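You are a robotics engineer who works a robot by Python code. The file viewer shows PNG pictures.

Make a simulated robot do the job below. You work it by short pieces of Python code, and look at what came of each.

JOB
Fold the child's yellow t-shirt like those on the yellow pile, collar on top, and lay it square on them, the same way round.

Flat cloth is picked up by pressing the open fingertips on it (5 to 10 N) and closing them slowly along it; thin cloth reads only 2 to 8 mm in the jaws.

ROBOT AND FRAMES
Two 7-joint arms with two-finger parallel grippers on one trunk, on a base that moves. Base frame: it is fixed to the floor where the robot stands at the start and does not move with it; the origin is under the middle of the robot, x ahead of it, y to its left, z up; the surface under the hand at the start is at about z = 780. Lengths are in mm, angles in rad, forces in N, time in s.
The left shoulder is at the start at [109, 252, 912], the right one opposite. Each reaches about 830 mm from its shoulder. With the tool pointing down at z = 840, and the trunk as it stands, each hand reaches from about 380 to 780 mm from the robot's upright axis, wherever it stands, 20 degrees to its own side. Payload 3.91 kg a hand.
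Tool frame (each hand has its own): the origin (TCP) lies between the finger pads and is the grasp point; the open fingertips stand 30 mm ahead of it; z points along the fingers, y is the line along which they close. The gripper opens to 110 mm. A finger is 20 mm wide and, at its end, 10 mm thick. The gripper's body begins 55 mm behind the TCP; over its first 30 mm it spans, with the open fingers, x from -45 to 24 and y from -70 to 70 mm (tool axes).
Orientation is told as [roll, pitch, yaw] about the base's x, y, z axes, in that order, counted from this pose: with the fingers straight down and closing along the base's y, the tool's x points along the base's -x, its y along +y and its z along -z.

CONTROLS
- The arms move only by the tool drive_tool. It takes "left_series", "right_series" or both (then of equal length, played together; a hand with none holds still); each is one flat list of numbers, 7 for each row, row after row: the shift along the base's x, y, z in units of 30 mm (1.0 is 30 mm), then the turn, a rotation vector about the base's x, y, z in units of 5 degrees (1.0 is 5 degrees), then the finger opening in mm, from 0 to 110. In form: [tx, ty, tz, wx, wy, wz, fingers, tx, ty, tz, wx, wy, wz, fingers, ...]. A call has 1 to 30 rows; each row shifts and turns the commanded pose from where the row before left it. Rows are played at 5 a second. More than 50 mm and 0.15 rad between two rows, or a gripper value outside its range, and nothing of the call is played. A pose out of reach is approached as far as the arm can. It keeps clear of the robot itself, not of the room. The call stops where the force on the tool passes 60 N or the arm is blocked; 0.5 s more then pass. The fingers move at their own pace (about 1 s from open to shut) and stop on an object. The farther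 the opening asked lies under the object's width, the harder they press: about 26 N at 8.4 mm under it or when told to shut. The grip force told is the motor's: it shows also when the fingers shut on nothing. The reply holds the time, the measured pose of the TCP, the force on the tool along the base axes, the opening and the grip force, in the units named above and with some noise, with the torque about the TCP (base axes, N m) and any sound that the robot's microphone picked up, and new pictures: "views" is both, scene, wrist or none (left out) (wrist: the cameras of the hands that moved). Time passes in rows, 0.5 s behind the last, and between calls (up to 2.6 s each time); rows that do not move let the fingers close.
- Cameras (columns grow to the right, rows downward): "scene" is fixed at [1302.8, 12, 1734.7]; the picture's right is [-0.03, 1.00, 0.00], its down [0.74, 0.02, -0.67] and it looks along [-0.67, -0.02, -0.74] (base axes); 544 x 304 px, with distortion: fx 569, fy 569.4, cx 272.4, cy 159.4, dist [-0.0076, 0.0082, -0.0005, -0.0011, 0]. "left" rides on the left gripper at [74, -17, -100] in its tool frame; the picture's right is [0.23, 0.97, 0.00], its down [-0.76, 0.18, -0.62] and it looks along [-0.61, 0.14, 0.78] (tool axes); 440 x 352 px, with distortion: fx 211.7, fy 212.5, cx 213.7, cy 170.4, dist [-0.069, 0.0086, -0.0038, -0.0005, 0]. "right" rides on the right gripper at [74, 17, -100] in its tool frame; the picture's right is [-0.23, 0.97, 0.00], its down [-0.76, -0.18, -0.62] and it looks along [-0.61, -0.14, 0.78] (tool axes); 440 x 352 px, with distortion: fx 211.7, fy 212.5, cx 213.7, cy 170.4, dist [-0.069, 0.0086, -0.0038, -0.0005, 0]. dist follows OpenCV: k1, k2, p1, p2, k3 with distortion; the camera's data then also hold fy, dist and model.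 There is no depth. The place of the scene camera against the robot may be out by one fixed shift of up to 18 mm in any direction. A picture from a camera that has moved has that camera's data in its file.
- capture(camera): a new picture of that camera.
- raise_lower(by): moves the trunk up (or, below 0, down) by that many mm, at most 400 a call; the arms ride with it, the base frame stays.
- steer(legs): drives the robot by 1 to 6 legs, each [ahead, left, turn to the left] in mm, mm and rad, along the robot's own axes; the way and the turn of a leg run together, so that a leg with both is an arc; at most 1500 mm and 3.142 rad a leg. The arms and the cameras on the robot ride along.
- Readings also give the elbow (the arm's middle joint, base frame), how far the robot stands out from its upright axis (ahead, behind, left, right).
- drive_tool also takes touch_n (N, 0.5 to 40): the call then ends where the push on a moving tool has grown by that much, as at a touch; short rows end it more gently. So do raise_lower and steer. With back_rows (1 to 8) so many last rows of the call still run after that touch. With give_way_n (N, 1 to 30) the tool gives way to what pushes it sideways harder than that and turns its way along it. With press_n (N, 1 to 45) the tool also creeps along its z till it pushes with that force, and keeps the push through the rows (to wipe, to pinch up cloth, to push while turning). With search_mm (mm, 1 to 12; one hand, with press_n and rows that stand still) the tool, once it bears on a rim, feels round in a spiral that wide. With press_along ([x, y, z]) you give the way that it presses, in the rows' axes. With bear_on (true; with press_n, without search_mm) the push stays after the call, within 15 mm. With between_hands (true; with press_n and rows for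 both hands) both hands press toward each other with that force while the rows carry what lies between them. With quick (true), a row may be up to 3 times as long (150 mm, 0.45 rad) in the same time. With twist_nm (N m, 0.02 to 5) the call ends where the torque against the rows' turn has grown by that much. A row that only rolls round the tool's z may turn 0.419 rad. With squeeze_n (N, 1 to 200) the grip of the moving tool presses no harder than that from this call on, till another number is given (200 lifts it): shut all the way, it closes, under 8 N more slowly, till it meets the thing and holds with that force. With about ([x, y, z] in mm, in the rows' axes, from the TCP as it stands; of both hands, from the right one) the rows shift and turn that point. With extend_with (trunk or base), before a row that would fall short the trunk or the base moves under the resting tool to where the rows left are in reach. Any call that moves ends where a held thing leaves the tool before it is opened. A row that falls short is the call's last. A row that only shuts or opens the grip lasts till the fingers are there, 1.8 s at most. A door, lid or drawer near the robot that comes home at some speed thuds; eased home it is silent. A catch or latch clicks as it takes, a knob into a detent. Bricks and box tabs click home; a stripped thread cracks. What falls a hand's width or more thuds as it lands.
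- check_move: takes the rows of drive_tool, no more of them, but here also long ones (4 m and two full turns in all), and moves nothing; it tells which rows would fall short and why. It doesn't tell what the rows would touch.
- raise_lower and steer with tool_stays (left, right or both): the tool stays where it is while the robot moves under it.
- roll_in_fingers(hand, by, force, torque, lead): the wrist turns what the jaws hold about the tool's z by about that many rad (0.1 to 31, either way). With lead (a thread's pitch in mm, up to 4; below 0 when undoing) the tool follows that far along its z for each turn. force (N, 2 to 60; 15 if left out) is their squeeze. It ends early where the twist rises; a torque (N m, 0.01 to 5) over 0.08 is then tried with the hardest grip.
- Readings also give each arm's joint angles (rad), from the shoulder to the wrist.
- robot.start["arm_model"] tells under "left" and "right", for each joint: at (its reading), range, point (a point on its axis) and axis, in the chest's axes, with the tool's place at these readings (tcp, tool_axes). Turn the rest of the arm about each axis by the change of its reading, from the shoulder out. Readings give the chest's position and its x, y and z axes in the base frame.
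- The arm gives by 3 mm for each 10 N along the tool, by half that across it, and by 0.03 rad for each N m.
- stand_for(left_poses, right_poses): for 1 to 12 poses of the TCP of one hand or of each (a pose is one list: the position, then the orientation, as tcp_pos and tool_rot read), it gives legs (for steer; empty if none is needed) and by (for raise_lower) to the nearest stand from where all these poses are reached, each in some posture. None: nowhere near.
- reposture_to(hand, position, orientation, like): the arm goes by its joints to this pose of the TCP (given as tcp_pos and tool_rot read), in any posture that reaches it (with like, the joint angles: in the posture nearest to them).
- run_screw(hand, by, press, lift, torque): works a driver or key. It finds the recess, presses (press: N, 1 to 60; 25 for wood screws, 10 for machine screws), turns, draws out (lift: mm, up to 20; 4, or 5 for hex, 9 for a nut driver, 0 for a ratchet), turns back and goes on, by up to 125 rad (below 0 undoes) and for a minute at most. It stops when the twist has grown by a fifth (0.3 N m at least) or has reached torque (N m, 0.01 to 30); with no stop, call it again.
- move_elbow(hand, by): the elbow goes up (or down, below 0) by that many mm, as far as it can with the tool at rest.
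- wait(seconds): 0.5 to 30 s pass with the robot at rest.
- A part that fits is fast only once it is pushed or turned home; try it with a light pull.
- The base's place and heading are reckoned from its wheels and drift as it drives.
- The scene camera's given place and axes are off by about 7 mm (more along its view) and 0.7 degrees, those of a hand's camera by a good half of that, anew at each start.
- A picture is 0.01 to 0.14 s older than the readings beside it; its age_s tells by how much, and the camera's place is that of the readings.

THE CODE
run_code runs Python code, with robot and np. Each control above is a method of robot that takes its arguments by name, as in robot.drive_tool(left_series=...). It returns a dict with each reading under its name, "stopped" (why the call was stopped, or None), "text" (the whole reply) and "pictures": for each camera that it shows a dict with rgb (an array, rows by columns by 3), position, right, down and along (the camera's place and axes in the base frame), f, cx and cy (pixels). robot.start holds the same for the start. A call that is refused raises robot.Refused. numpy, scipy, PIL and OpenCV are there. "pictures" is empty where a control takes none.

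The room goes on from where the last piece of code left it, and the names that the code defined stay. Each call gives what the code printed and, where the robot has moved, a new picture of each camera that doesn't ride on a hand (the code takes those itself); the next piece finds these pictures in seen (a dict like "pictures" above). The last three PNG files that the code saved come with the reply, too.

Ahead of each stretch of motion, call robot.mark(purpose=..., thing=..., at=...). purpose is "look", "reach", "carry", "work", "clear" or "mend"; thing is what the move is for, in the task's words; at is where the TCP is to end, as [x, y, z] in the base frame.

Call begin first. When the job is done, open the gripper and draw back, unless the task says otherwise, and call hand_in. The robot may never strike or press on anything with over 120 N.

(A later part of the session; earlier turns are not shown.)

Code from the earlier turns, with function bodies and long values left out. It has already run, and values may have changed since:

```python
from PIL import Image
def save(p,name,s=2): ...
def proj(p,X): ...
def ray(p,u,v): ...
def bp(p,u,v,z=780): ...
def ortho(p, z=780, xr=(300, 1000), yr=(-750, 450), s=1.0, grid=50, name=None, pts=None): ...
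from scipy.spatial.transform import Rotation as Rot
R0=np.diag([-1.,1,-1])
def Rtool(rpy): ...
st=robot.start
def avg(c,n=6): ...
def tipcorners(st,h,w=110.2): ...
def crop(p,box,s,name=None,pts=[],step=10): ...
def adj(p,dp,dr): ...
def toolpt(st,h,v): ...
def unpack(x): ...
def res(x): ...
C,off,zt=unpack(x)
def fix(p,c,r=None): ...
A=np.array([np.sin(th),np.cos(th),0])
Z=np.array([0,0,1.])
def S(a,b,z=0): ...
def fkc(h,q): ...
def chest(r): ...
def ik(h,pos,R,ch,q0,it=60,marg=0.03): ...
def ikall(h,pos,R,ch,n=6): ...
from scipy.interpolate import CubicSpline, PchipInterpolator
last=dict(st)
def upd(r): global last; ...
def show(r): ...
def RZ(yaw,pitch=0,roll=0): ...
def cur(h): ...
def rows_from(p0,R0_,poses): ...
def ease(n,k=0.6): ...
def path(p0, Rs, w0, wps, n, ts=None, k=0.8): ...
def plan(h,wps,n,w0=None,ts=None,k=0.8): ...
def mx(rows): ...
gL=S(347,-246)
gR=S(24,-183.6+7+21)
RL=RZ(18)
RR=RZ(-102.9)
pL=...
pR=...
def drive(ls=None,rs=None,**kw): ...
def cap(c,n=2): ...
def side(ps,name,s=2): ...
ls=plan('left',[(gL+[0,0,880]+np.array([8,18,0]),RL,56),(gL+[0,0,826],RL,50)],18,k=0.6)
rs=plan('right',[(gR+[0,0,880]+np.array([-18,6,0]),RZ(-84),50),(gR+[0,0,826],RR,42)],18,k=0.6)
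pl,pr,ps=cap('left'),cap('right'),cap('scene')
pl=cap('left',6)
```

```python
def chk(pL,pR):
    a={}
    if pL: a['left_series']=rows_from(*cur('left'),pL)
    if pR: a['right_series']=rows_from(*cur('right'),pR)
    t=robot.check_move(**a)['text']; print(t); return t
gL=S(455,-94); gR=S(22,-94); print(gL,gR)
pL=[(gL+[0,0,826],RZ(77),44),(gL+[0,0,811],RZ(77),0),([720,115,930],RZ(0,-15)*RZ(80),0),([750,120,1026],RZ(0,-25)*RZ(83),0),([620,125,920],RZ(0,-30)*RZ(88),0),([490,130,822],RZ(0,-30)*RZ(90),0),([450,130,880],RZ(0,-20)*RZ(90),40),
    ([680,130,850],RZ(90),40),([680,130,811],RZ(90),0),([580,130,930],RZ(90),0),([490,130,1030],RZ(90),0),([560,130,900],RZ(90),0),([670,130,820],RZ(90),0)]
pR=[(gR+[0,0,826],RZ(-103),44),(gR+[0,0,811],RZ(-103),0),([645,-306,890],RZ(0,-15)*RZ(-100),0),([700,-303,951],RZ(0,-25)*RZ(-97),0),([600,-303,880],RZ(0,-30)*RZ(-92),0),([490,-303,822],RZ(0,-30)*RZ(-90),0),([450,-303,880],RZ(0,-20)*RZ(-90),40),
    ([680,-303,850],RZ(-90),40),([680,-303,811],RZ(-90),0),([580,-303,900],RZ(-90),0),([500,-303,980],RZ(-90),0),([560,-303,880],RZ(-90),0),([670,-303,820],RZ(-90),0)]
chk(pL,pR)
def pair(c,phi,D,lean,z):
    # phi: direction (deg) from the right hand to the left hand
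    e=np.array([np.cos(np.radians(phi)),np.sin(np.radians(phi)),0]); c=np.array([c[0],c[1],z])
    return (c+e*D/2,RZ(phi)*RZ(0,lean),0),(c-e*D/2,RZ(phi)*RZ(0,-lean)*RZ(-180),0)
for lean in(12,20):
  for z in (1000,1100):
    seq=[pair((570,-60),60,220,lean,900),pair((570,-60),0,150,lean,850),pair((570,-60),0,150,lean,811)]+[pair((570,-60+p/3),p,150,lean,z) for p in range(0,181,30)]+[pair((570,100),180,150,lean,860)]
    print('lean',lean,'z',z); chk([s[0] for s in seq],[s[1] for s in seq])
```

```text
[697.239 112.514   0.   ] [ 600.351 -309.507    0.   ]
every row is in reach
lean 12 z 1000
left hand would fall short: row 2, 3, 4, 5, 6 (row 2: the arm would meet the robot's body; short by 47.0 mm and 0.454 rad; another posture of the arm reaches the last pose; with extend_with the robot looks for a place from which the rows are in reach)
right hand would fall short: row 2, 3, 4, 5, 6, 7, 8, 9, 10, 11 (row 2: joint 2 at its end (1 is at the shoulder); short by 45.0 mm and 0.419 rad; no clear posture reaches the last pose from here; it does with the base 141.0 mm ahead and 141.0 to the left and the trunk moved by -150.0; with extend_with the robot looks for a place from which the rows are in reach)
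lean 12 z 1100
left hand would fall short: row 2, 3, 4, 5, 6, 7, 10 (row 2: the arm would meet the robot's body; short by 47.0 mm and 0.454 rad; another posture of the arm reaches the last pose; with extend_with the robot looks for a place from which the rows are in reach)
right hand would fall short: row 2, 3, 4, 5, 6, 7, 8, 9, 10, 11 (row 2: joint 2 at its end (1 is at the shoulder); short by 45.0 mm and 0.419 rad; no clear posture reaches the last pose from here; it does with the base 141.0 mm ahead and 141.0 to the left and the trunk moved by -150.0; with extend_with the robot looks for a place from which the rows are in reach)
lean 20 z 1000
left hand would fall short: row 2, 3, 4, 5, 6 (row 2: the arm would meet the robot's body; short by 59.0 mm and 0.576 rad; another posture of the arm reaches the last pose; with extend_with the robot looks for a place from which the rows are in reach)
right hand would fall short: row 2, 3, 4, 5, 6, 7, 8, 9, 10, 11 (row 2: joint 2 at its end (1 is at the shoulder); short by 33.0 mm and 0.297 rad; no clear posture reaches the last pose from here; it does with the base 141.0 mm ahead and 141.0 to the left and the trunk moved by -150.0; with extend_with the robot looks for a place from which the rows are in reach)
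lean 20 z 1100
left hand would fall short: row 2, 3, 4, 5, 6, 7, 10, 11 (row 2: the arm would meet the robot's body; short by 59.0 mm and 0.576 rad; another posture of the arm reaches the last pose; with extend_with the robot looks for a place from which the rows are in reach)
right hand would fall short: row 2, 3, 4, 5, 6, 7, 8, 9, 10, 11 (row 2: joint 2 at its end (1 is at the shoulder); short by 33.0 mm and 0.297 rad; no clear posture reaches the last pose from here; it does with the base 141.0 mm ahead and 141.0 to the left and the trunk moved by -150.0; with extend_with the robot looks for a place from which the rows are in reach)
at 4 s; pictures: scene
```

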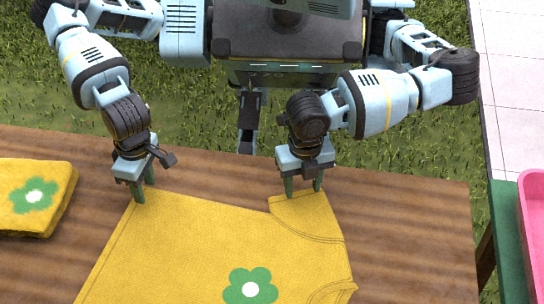

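```python
import re
def chk2(pL,pR):
    t=robot.check_move(left_series=rows_from(*cur('left'),pL),right_series=rows_from(*cur('right'),pR))['text']
    return ' | '.join(l[:125] for l in t.split('\n'))
for cx in(480,540):
  for p0 in(0,20,35):
    for lean in(0,12):
        c=(cx,0)
        seq=[pair(c,80,260,lean,900),pair(c,45,200,lean,880),pair(c,p0,150,lean,811)]+[pair(c,p,150,lean,z) for p,z in zip(np.linspace(p0,180-p0,7),[950,1000,1050,1050,1050,1000,950])]+[pair(c,180-p0,150,lean,850)]
        print(cx,p0,lean,chk2([s[0] for s in seq],[s[1] for s in seq]))
```

```text
480 0 0 left hand would fall short: row 9 (row 9: the arm would meet the robot's body; short by 31.0 mm and 0.262 rad; another postur | right hand would fall short: row 2, 3, 4, 5, 6, 7, 8, 9, 10, 11 (row 2: joint 2 at its end (1 is at the shoulder); short by 5
480 0 12 left hand would fall short: row 9, 10, 11 (row 9: the arm would meet the robot's body; short by 64.0 mm and 0.541 rad; anothe | right hand would fall short: row 2, 3, 4, 5, 6, 7, 8, 9, 10, 11 (row 2: joint 2 at its end (1 is at the shoulder); short by 4
480 20 0 right hand would fall short: row 2, 3, 4, 5, 6, 7, 8, 9, 10, 11 (row 2: joint 2 at its end (1 is at the shoulder); short by 5
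480 20 12 right hand would fall short: row 2, 3, 4, 5, 6, 7, 8, 9, 10, 11 (row 2: joint 2 at its end (1 is at the shoulder); short by 4
480 35 0 right hand would fall short: row 2, 3, 4, 5, 6, 7, 8, 9, 10, 11 (row 2: joint 2 at its end (1 is at the shoulder); short by 5
480 35 12 right hand would fall short: row 2, 3, 4, 5, 6, 7, 8, 9, 10, 11 (row 2: joint 2 at its end (1 is at the shoulder); short by 4
540 0 0 right hand would fall short: row 1, 2, 3, 4, 5, 6, 7, 8, 9, 10, 11 (row 1: joint 2 at its end (1 is at the shoulder); short b
540 0 12 left hand would fall short: row 4 (row 4: the arm would meet the robot's body; short by 13.0 mm and 0.0 rad; another posture  | right hand would fall short: row 2, 3, 4, 5, 6, 7, 8, 9, 10, 11 (row 2: joint 2 at its end (1 is at the shoulder); short by 1
540 20 0 right hand would fall short: row 1, 2, 3, 4, 5, 6, 7, 8, 9, 10, 11 (row 1: joint 2 at its end (1 is at the shoulder); short b
540 20 12 right hand would fall short: row 2, 3, 4, 5, 6, 7, 8, 9, 10, 11 (row 2: joint 2 at its end (1 is at the shoulder); short by 1
540 35 0 right hand would fall short: row 1, 2, 3, 4, 5, 6, 7, 8, 9, 10, 11 (row 1: joint 2 at its end (1 is at the shoulder); short b
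540 35 12 right hand would fall short: row 2, 3, 4, 5, 6, 7, 8, 9, 10, 11 (row 2: joint 2 at its end (1 is at the shoulder); short by 1
at 4 s; pictures: scene
```

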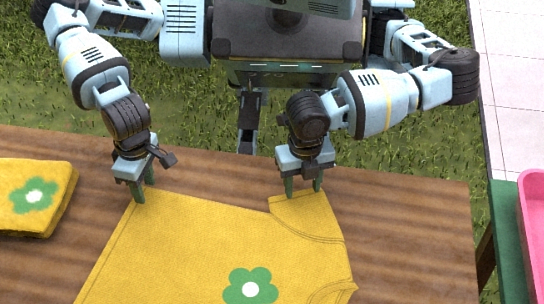

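```python
gL=S(455,-94); gR=S(22,-94)
p0=cur('left')[0]; p1=cur('right')[0]
ls=plan('left',[((p0+gL+[0,0,826])/2+[0,0,14],RZ(47),47),(gL+[0,0,822],RZ(77),46)],11,k=0.6)
rs=plan('right',[((p1+gR+[0,0,826])/2+[0,0,2],RZ(-103),46),(gR+[0,0,822],RZ(-103),46)],11,k=0.6)
print(mx(ls),mx(rs))
robot.mark(purpose='reach',thing="near fold line of the yellow t-shirt, at shoulder and hem",at=[float(gL[0]),float(gL[1]),812.])
r=drive(ls,rs)
pl,pr,ps=cap('left'),cap('right'),cap('scene')
side([pl,pr],'a.png')
def tips(h):
    w=last[h+'_gripper_width']/2
    return [toolpt(last,h,(x,y,30)) for x in(-10,10) for y in(-w-10,-w,w,w+10)]
ortho(pl,z=782,name='b.png',s=4,xr=(600,800),yr=(10,230),grid=25,pts=tips('left'))
ortho(pr,z=782,name='c.png',s=4,xr=(490,690),yr=(-400,-180),grid=25,pts=tips('right'))
```

```text
(np.float64(22.8), np.float64(0.126)) (np.float64(7.5), np.float64(0.0))
t 6.8 stopped None
left [697.6, 112.7, 821.7] [ 0.   0.3 77. ] F [0.1, -0.1, 0.3] w 47.3 0.0 q [2.557, 0.14, -1.868, 0.799, -1.192, 1.583, -1.178]
right [600.7, -308.7, 822.1] [  -0.1   -0.1 -102.5] F [-0.3, -0.2, -0.3] w 47.3 0.0 q [-0.182, 2.449, 0.801, 1.52, -1.035, 1.346, -0.789]
at 7 s; pictures: scene, a.png, b.png, c.png
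```

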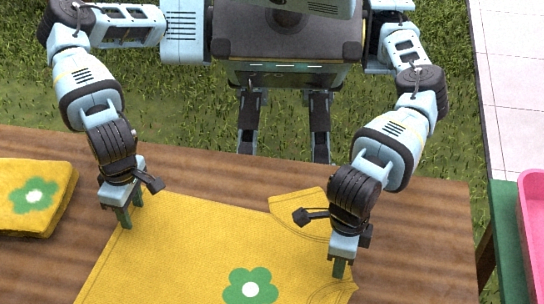

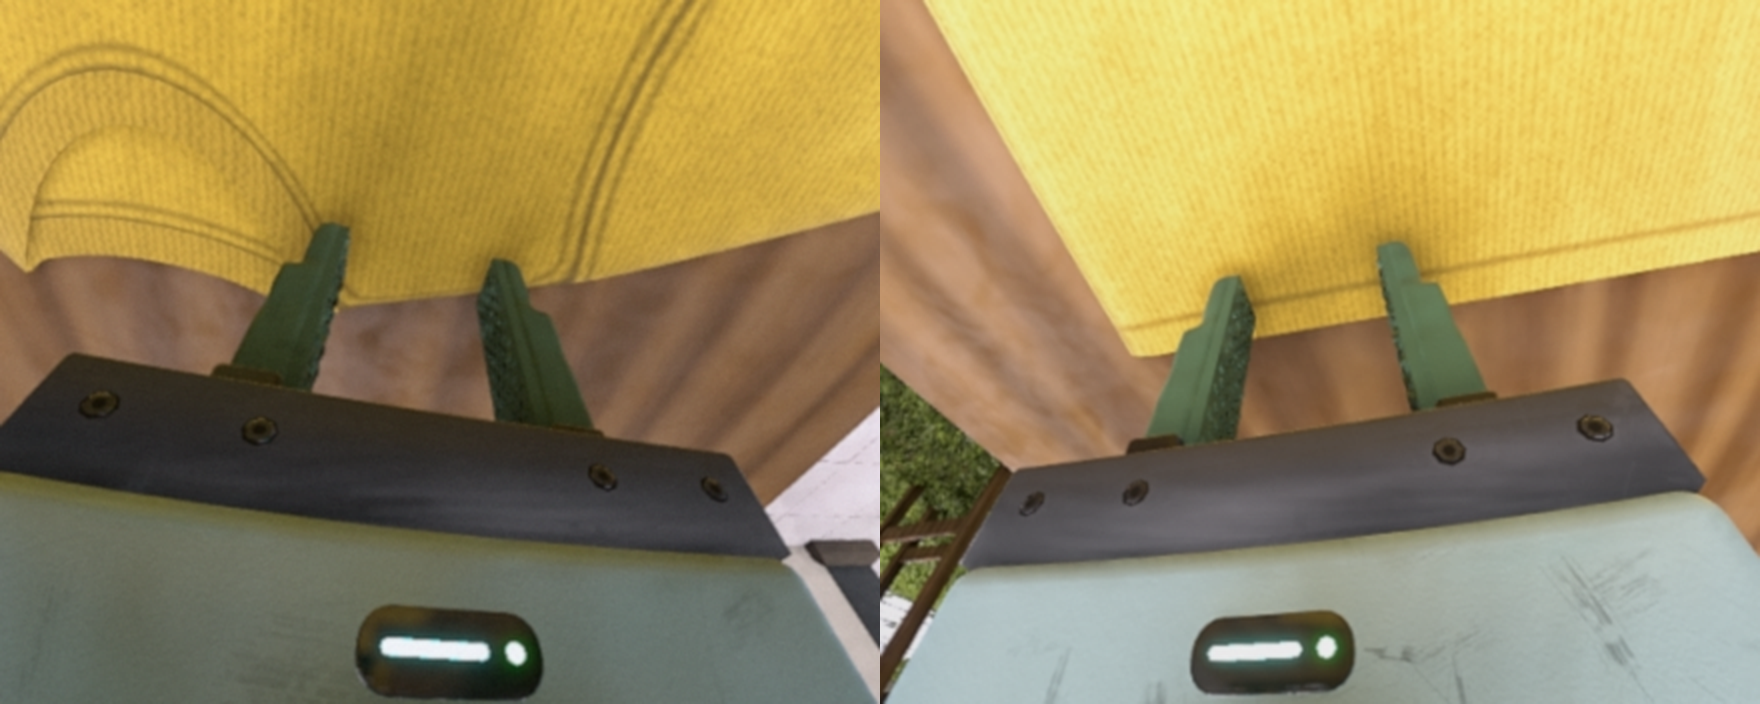

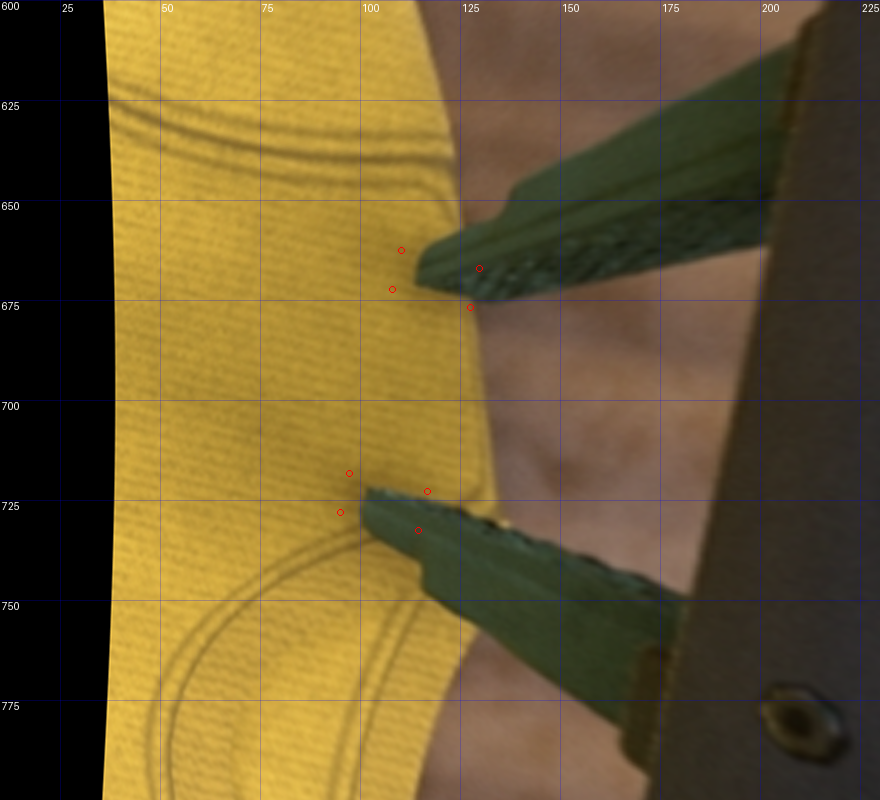

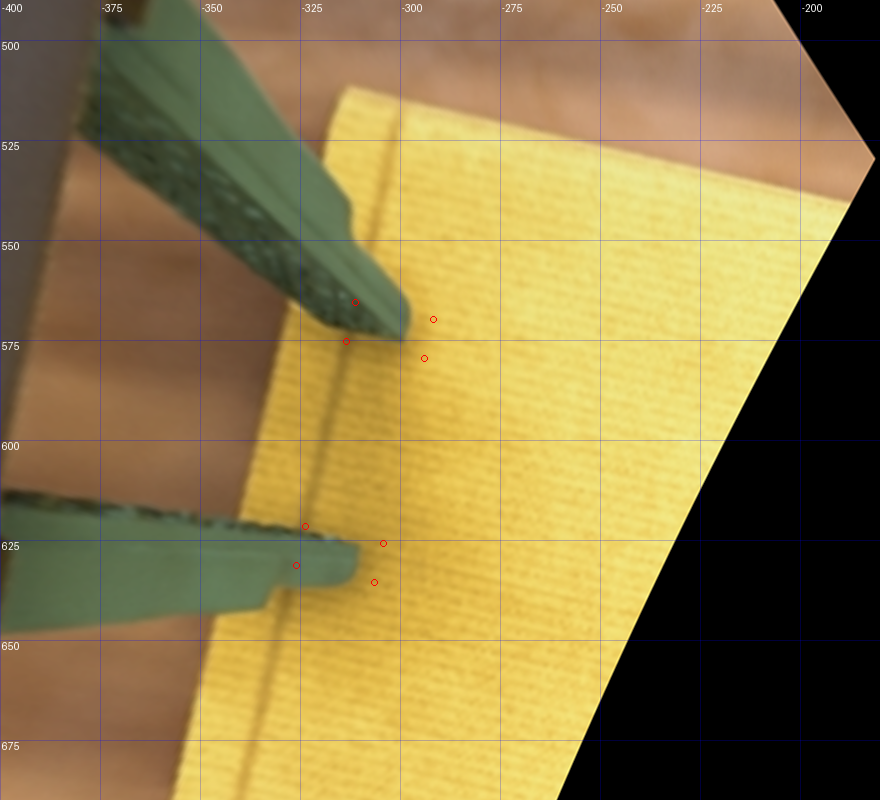

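```python
def pinch_rows(w0,d=(0,0,0),nwait=5,step=5.,nend=4):
    d=np.array(d,float)/30; rows=[]
    for i in range(nwait): rows+=list(d/2 if i<2 else 0*d)+[0,0,0,w0]
    w=w0
    while w>0:
        w=w-step if w-step>=8 else 0
        rows+=[0,0,0,0,0,0,w]
    for i in range(nend): rows+=[0,0,0,0,0,0,0]
    return [float(v) for v in rows]
ls=pinch_rows(47,-5*A-4*Z,nwait=7,nend=2); rs=pinch_rows(47,-4*Z,nwait=7,nend=2)
r=drive(ls,rs,press_n=7)
print(r['text'])
pl,pr,ps=cap('left'),cap('right'),cap('scene')
side([pl,pr],'a.png'); side([ps],'b.png',3)
```

```text
t 16.6 stopped None
left [695.6, 107.2, 809.6] [-0.4  0.3 77.4] F [1.3, -0.5, 7.3] w 4.8 7.1 q [2.541, 0.141, -1.868, 0.827, -1.204, 1.557, -1.147]
right [600.8, -308.5, 813.2] [   0.2    0.  -102.8] F [0.4, -1.0, 7.3] w 4.1 5.5 q [-0.192, 2.449, 0.791, 1.529, -1.044, 1.319, -0.78]
t: 16.6
left_tcp_pos: [695.6, 107.2, 809.6]
left_tool_rot: [-0.007, 0.005, 1.351]
left_ft_force: [1.3, -0.5, 7.3]
left_mean force: [0.69, -0.26, 6.96]
left_moment: [-0.03, 0.0, 0.0]
left_gripper_width: 4.8
left_gripper_force: 7.1
left_joint angles: [2.541, 0.141, -1.868, 0.827, -1.204, 1.557, -1.147]
left_elbow: [432.8, 271.0, 991.0]
right_tcp_pos: [600.8, -308.5, 813.2]
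right_tool_rot: [0.003, 0.0, -1.794]
right_ft_force: [0.4, -1.0, 7.3]
right_mean force: [0.21, -0.58, 7.13]
right_moment: [0.0, -0.01, -0.01]
right_gripper_width: 4.1
right_gripper_force: 5.5
right_joint angles: [-0.192, 2.449, 0.791, 1.529, -1.044, 1.319, -0.78]
right_elbow: [333.1, -447.9, 1064.0]
left joints allow a turn about the tool's z of: [1.745, -4.363]
right joints allow a turn about the tool's z of: [3.84, -2.269]
trunk travel left (down, up): [-174.0, 340.0]
robot x, y, heading: [1.0, 1.1, -0.001]
stands out: [760.0, 320.0, 350.0, 530.0]
chest position: [92.6, 0.0, 925.8]
chest axes: [[0.761, -0.0001, -0.6488], [0.0, 1.0, -0.0001], [0.6488, 0.0, 0.761]]
at 17 s; pictures: scene, a.png, b.png
```

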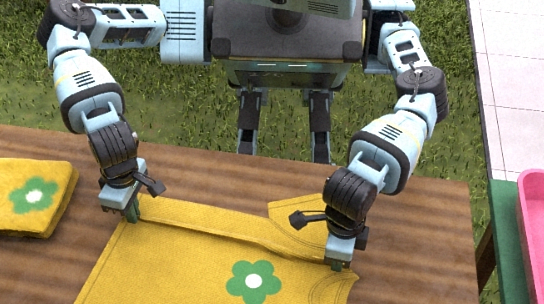

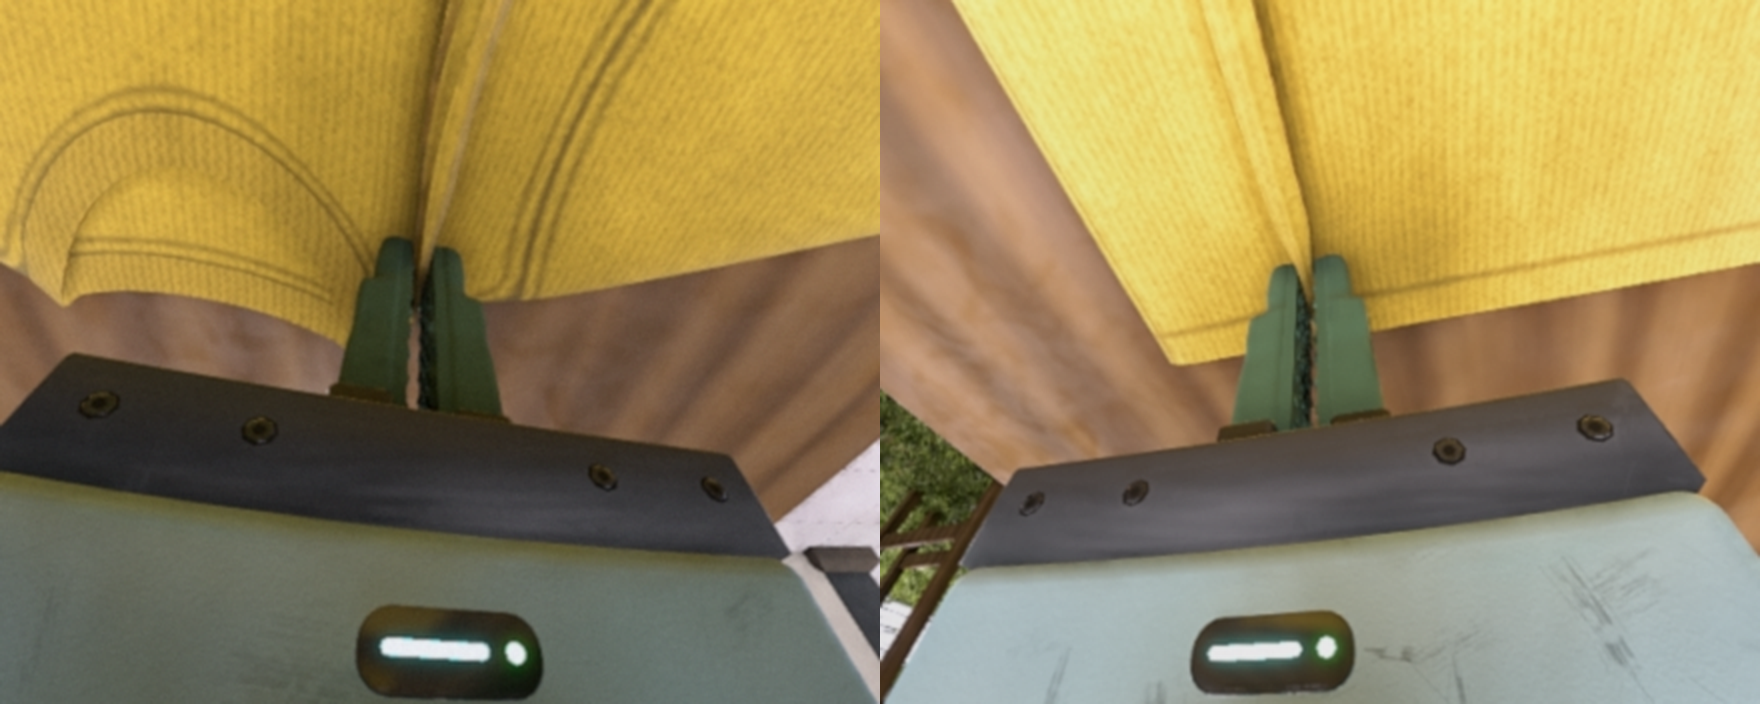

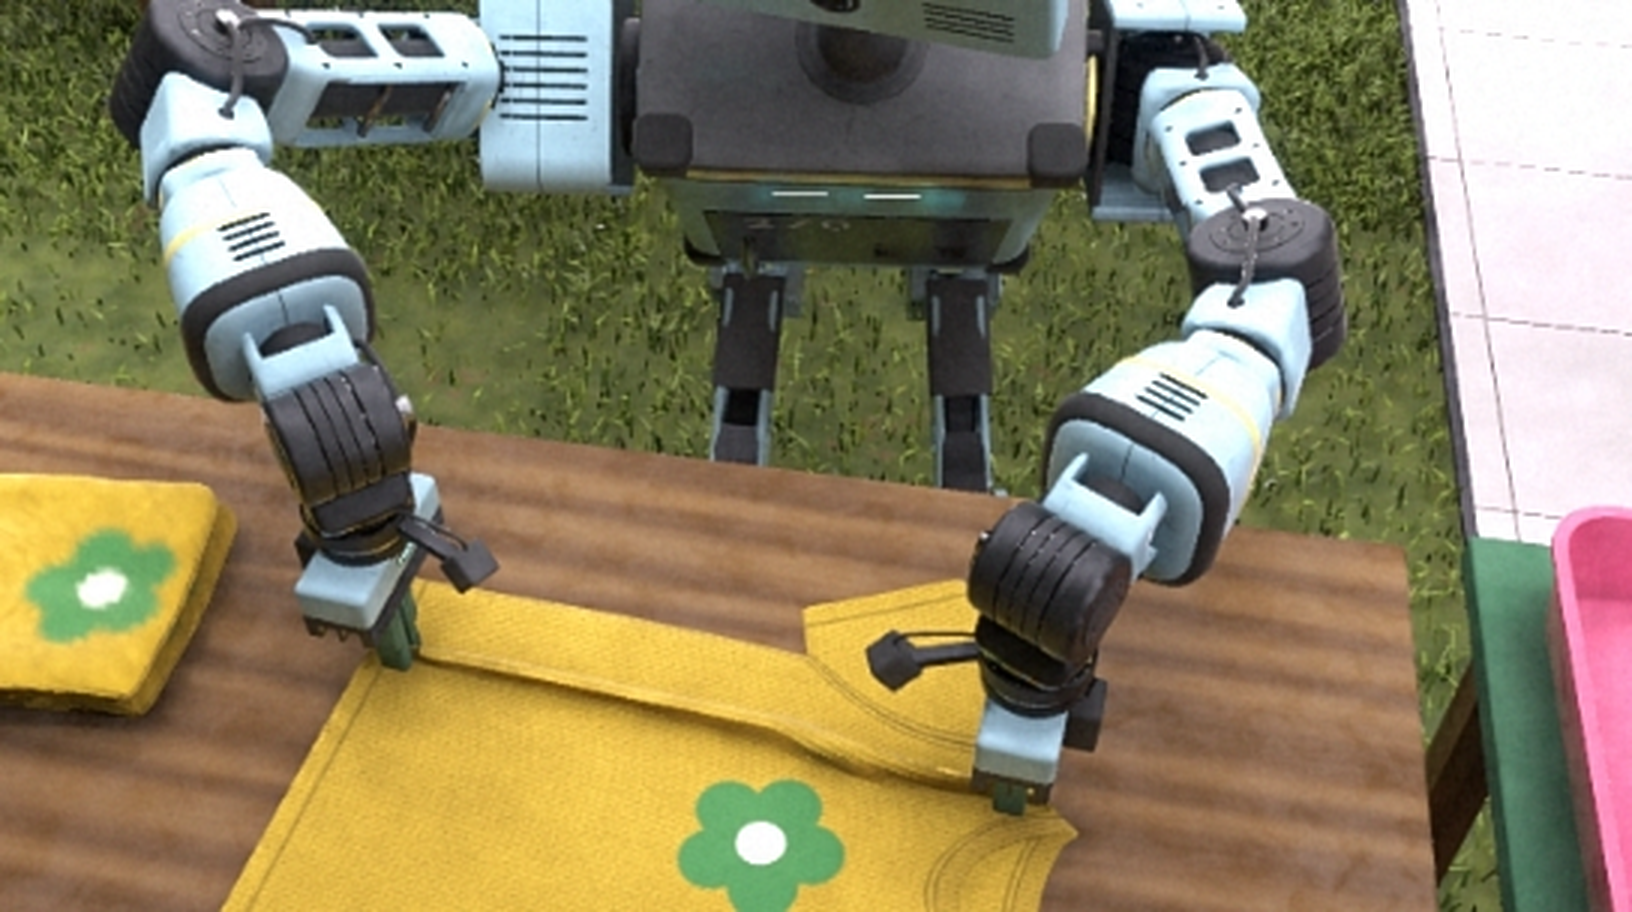

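```python
show(last)
pL0,RL0=cur('left'); pR0,RR0=cur('right'); D0=np.linalg.norm((pL0-pR0)[:2]); print(D0)
def twohand(wps,n,D,ts=None,k=0.7,w=0):
    # wps: (xL,zL,xR,zR,ymid,lean_deg); keeps the hands D apart and the jaws square to the line between them
    pL,RLc=cur('left'); pR,RRc=cur('right')
    ang0=np.degrees(np.arctan2(*(pL-pR)[[1,0]]))
    def lean_now(Rc):
        zt=(Rc.as_matrix()@R0)[:,2]; b=np.array([np.sin(np.radians(ang0)),-np.cos(np.radians(ang0)),0]); return np.degrees(np.arcsin(zt@b))
    W=np.array([[pL[0],pL[2],pR[0],pR[2],(pL[1]+pR[1])/2,(lean_now(RLc)+lean_now(RRc))/2]]+list(wps),float)
    if ts is None:
        d=np.r_[0,np.cumsum(np.linalg.norm(np.diff(W[:,:2],axis=0),axis=1))]; ts=d/d[-1]
    else: ts=np.r_[0,ts]
    f=PchipInterpolator(ts,W); Dn=np.linalg.norm(pL-pR); oL=[];oR=[]
    for t in ease(n,k):
        xl,zl,xr,zr,ym,le=f(t); d=Dn+(D-Dn)*min(1,t*3)
        dy=np.sqrt(d*d-(xl-xr)**2-(zl-zr)**2); ang=np.degrees(np.arctan2(dy,xl-xr))
        Rb=RZ(ang-90)*RZ(0,-le)
        oL.append((np.array([xl,ym+dy/2,zl]),Rb*RZ(90),w)); oR.append((np.array([xr,ym-dy/2,zr]),Rb*RZ(-90),w))
    return rows_from(pL,RLc,oL),rows_from(pR,RRc,oR)
ls,rs=twohand([(700,840,606,837,-100,0),(725,940,655,898,-97,10),(755,1030,705,962,-94,20)],16,D0+2)
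print(mx(ls),mx(rs),robot.check_move(left_series=ls,right_series=rs)['text'])
robot.mark(purpose='work',thing="fold the near side of the yellow t-shirt under",at=[505.,120.,820.])
r=drive(ls,rs)
pl,pr,ps=cap('left'),cap('right'),cap('scene')
side([pl,pr],'a.png'); side([ps],'b.png',3)
```

```text
t 16.6 stopped None
left [695.6, 107.2, 809.6] [-0.4  0.3 77.4] F [1.3, -0.5, 7.3] w 4.8 7.1 q [2.541, 0.141, -1.868, 0.827, -1.204, 1.557, -1.147]
right [600.8, -308.5, 813.2] [   0.2    0.  -102.8] F [0.4, -1.0, 7.3] w 4.1 5.5 q [-0.192, 2.449, 0.791, 1.529, -1.044, 1.319, -0.78]
426.3725249121946
(np.float64(20.0), np.float64(0.047)) (np.float64(16.0), np.float64(0.047)) left hand would fall short: row 11, 12, 13, 14, 15 (row 11: the arm is stretched; short by 8.0 mm and 0.017 rad; the last pose is in reach with the trunk moved by 150.0 mm; with extend_with the robot looks for a place from which the rows are in reach)
t 19.4 stopped None
left [733.2, 114.9, 965.9] [-12.9  -0.4  81.1] F [0.0, -0.3, -0.2] w 4.8 6.7 q [2.697, -0.113, -1.876, 0.204, -1.185, 1.686, -1.41]
right [673.7, -306.3, 919.3] [ 13.8   0.  -98.3] F [0.2, 0.1, 0.0] w 4.1 4.6 q [-0.204, 2.536, 1.002, 1.237, -1.168, 1.417, -0.932]
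at 20 s; pictures: scene, a.png, b.png
```

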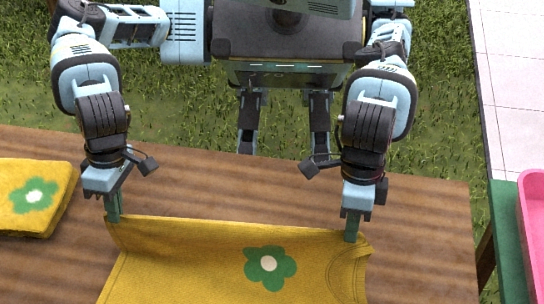

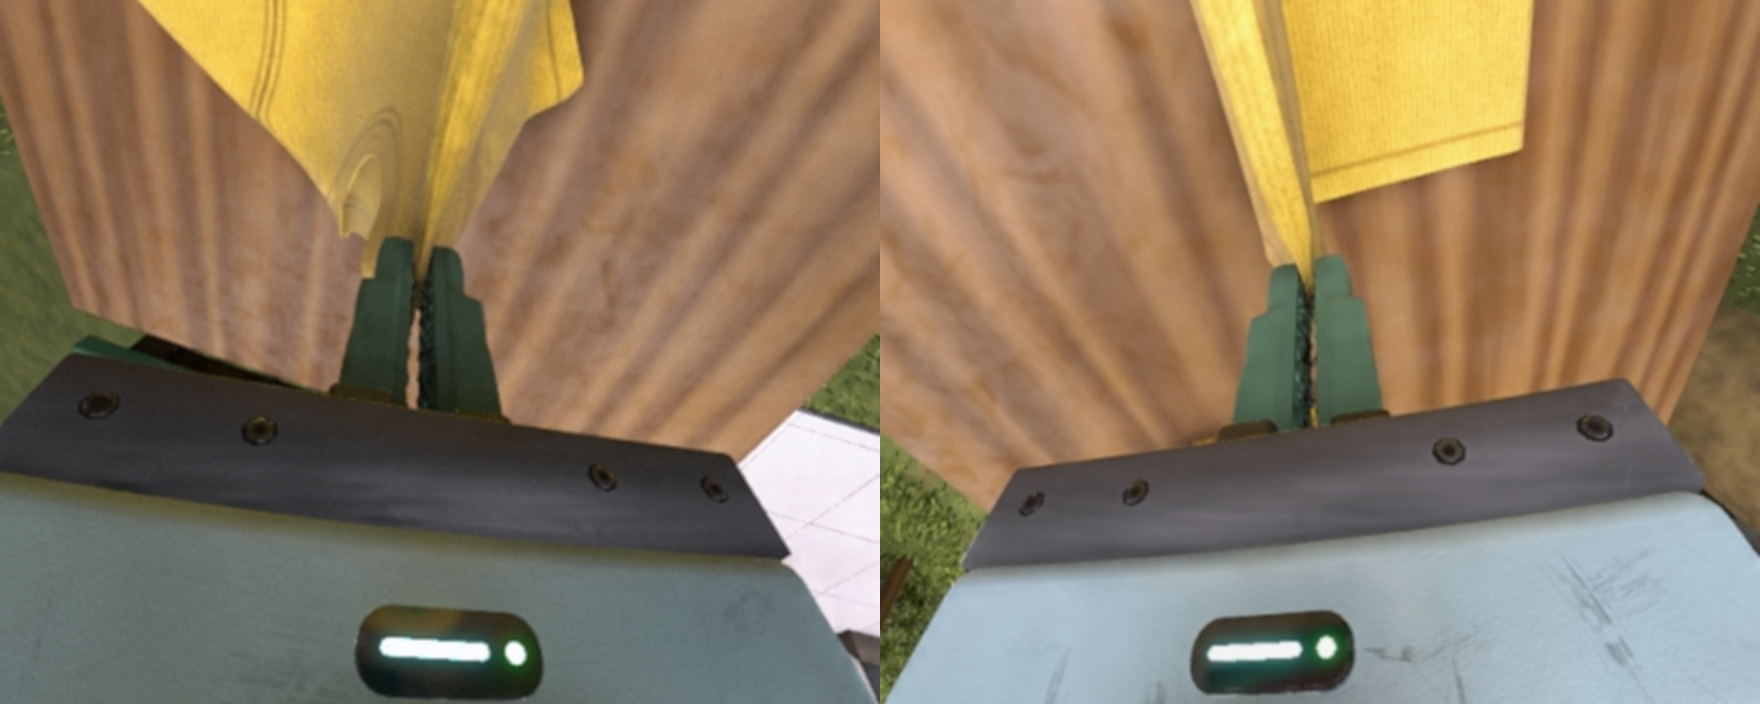

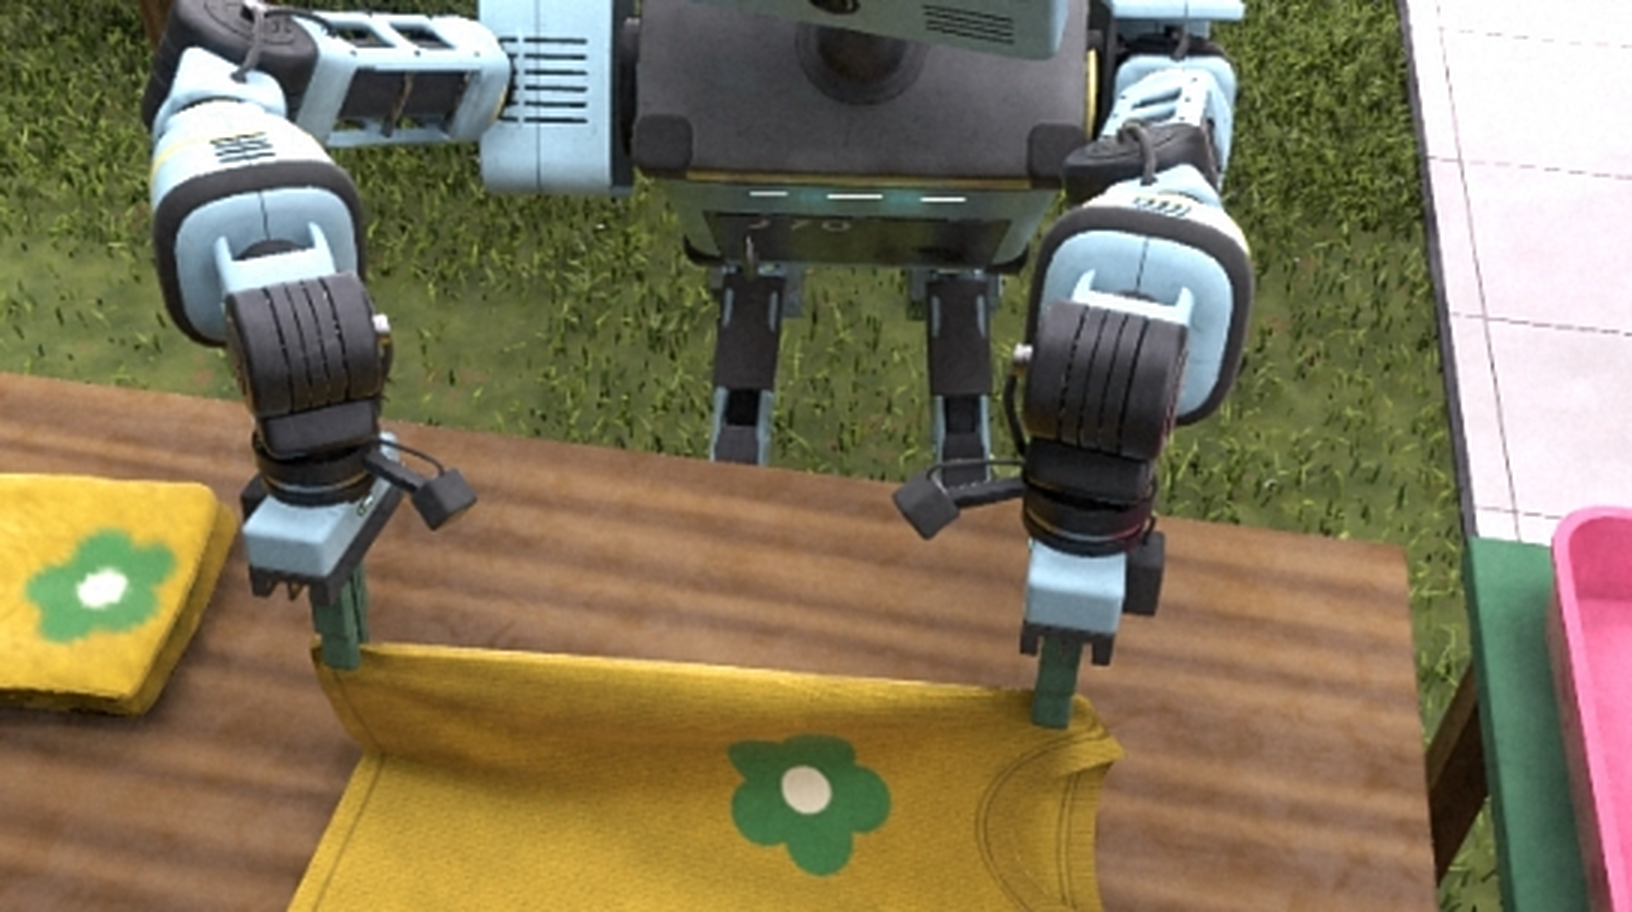

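```python
def ok(ls=None,rs=None):
    a={}
    if ls is not None: a['left_series']=ls
    if rs is not None: a['right_series']=rs
    t=robot.check_move(**a)['text']; print([mx(v) for v in a.values()],t); return t.startswith('every row')
for xl,le in((750,30),(745,32),(738,32),(730,32)):
    ls,rs=twohand([(xl,1028,700,965,-94,le)],7,D0+2)
    if ok(ls,rs):
        r=drive(ls,rs); break
pl,pr,ps=cap('left'),cap('right'),cap('scene')
side([pl,pr],'a.png'); side([ps],'b.png',3)
```

```text
[(np.float64(12.8), np.float64(0.058)), (np.float64(10.5), np.float64(0.058))] every row is in reach
t 21.9 stopped None
left [749.7, 116.7, 1028.5] [-30.1   0.2  83.2] F [-0.1, -0.2, -0.4] w 4.8 6.4 q [2.826, 0.098, -1.815, 0.635, -1.304, 1.419, -1.157]
right [699.7, -304.7, 965.7] [ 30.1   0.  -96.9] F [0.1, 0.2, -0.3] w 4.1 4.7 q [-0.12, 2.517, 0.99, 1.312, -1.318, 1.223, -0.873]
at 22 s; pictures: scene, a.png, b.png
```

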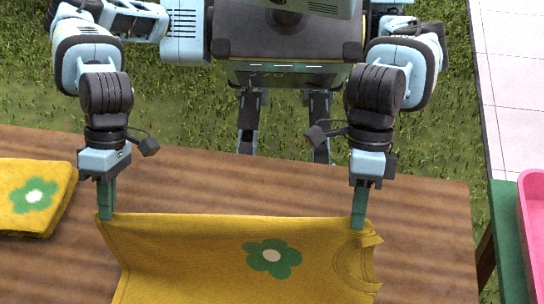

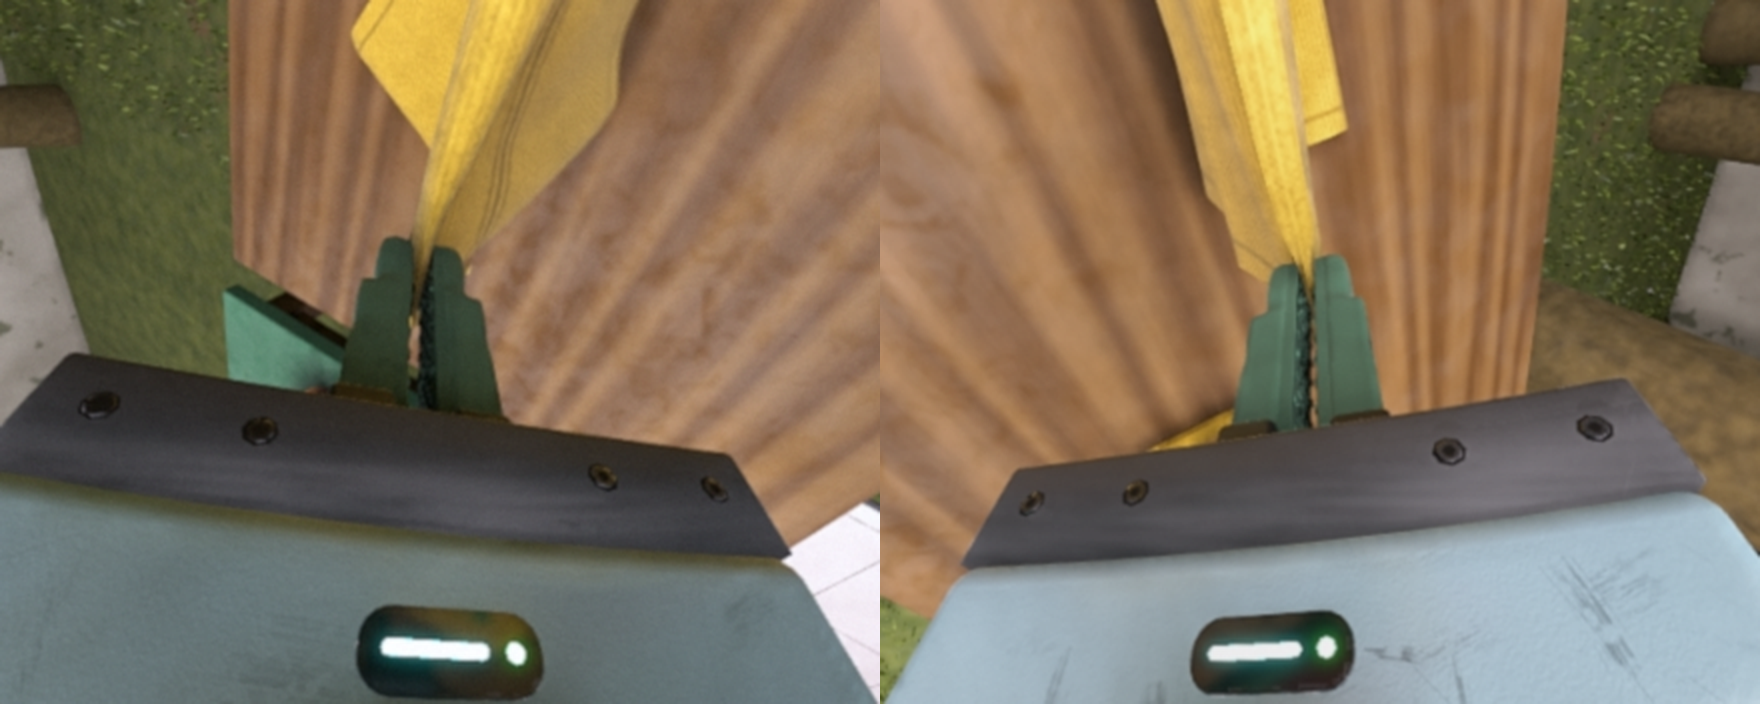

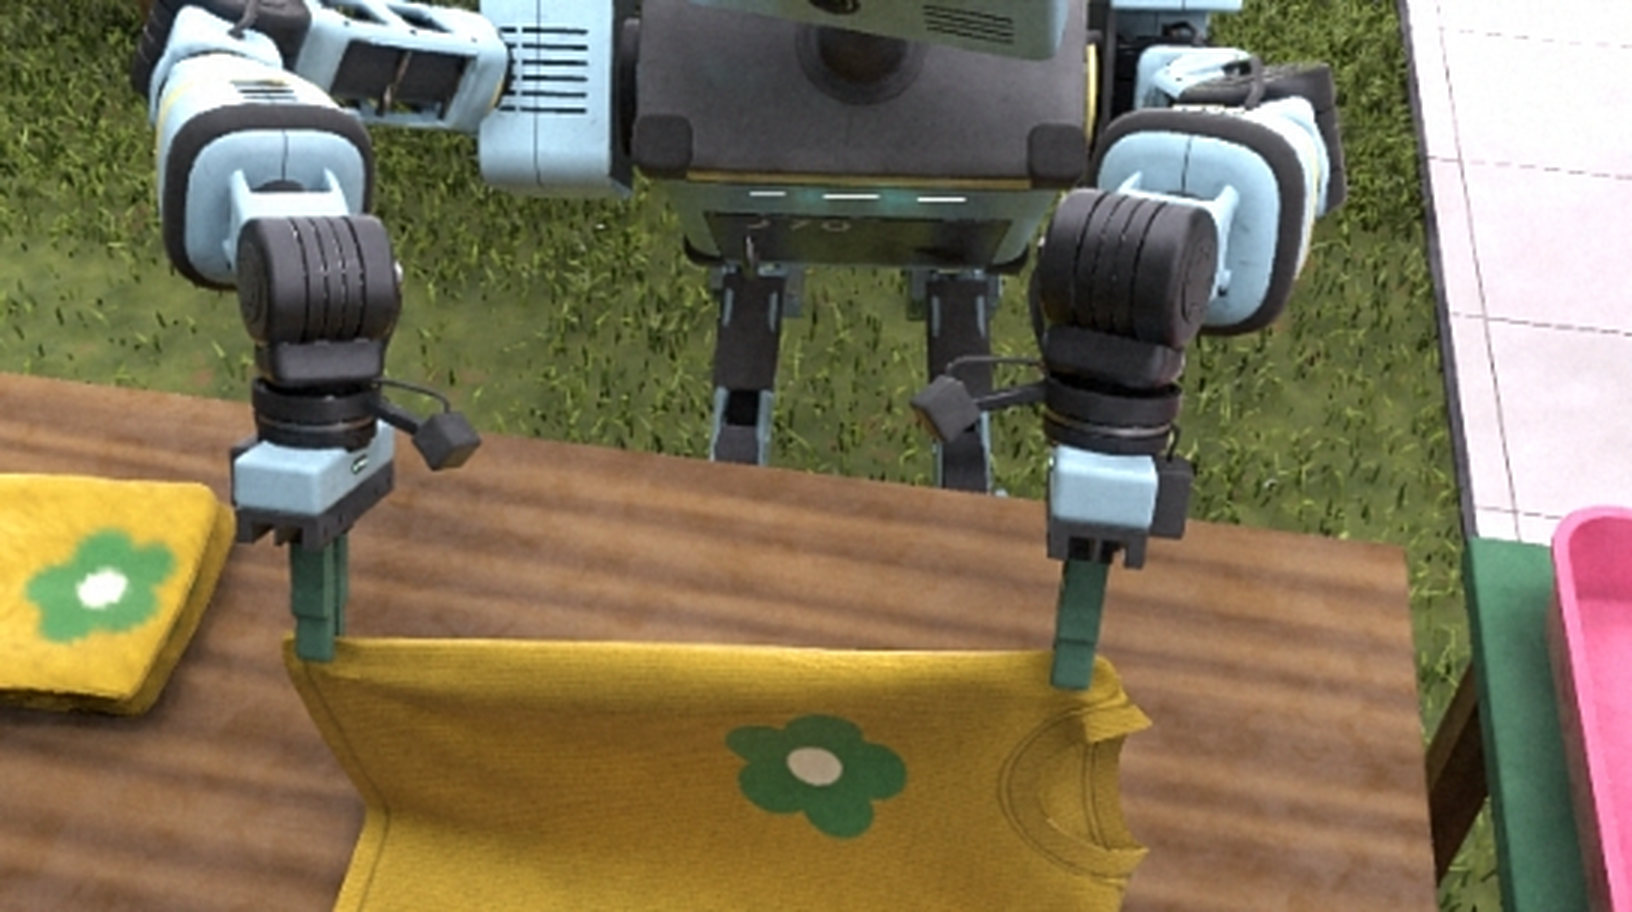

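```python
apx=toolpt(last,'left',(0,0,10)); d=ray(pl,309,53)
for t in(200,250,300,330,360): X=pl['position']+t*d; print(X.round(0),np.linalg.norm(X-apx).round(0))
ls,rs=twohand([(725,995,680,940,-93,30),(650,930,625,888,-92,30),(570,868,560,848,-91,30),(495,820,495,823,-90,30)],22,D0+2,k=0.6)
if ok(ls,rs): r=drive(ls,rs)
pl,pr,ps=cap('left'),cap('right'),cap('scene')
side([pl,pr],'a.png'); side([ps],'b.png',3)
ortho(ps,z=783,name='c.png',s=2,xr=(400,810),yr=(-500,250))
```

```text
[728.  60. 922.] 116.0
[734.  62. 872.] 159.0
[740.  64. 822.] 205.0
[744.  65. 793.] 233.0
[747.  67. 763.] 262.0
[(np.float64(20.2), np.float64(0.01)), (np.float64(15.2), np.float64(0.01))] every row is in reach
t 27.3 stopped None
left [495.6, 124.3, 820.2] [-29.9   0.1  89.8] F [0.0, -0.5, 0.2] w 4.8 6.5 q [2.604, 0.66, -1.649, 2.265, -1.819, 1.513, 0.045]
right [495.2, -304.6, 822.4] [ 29.8   0.2 -89.9] F [0.3, 0.3, -0.2] w 4.1 5.2 q [0.091, 1.981, 0.778, 2.339, -1.721, 1.169, -0.431]
at 27 s; pictures: scene, a.png, b.png, c.png
```

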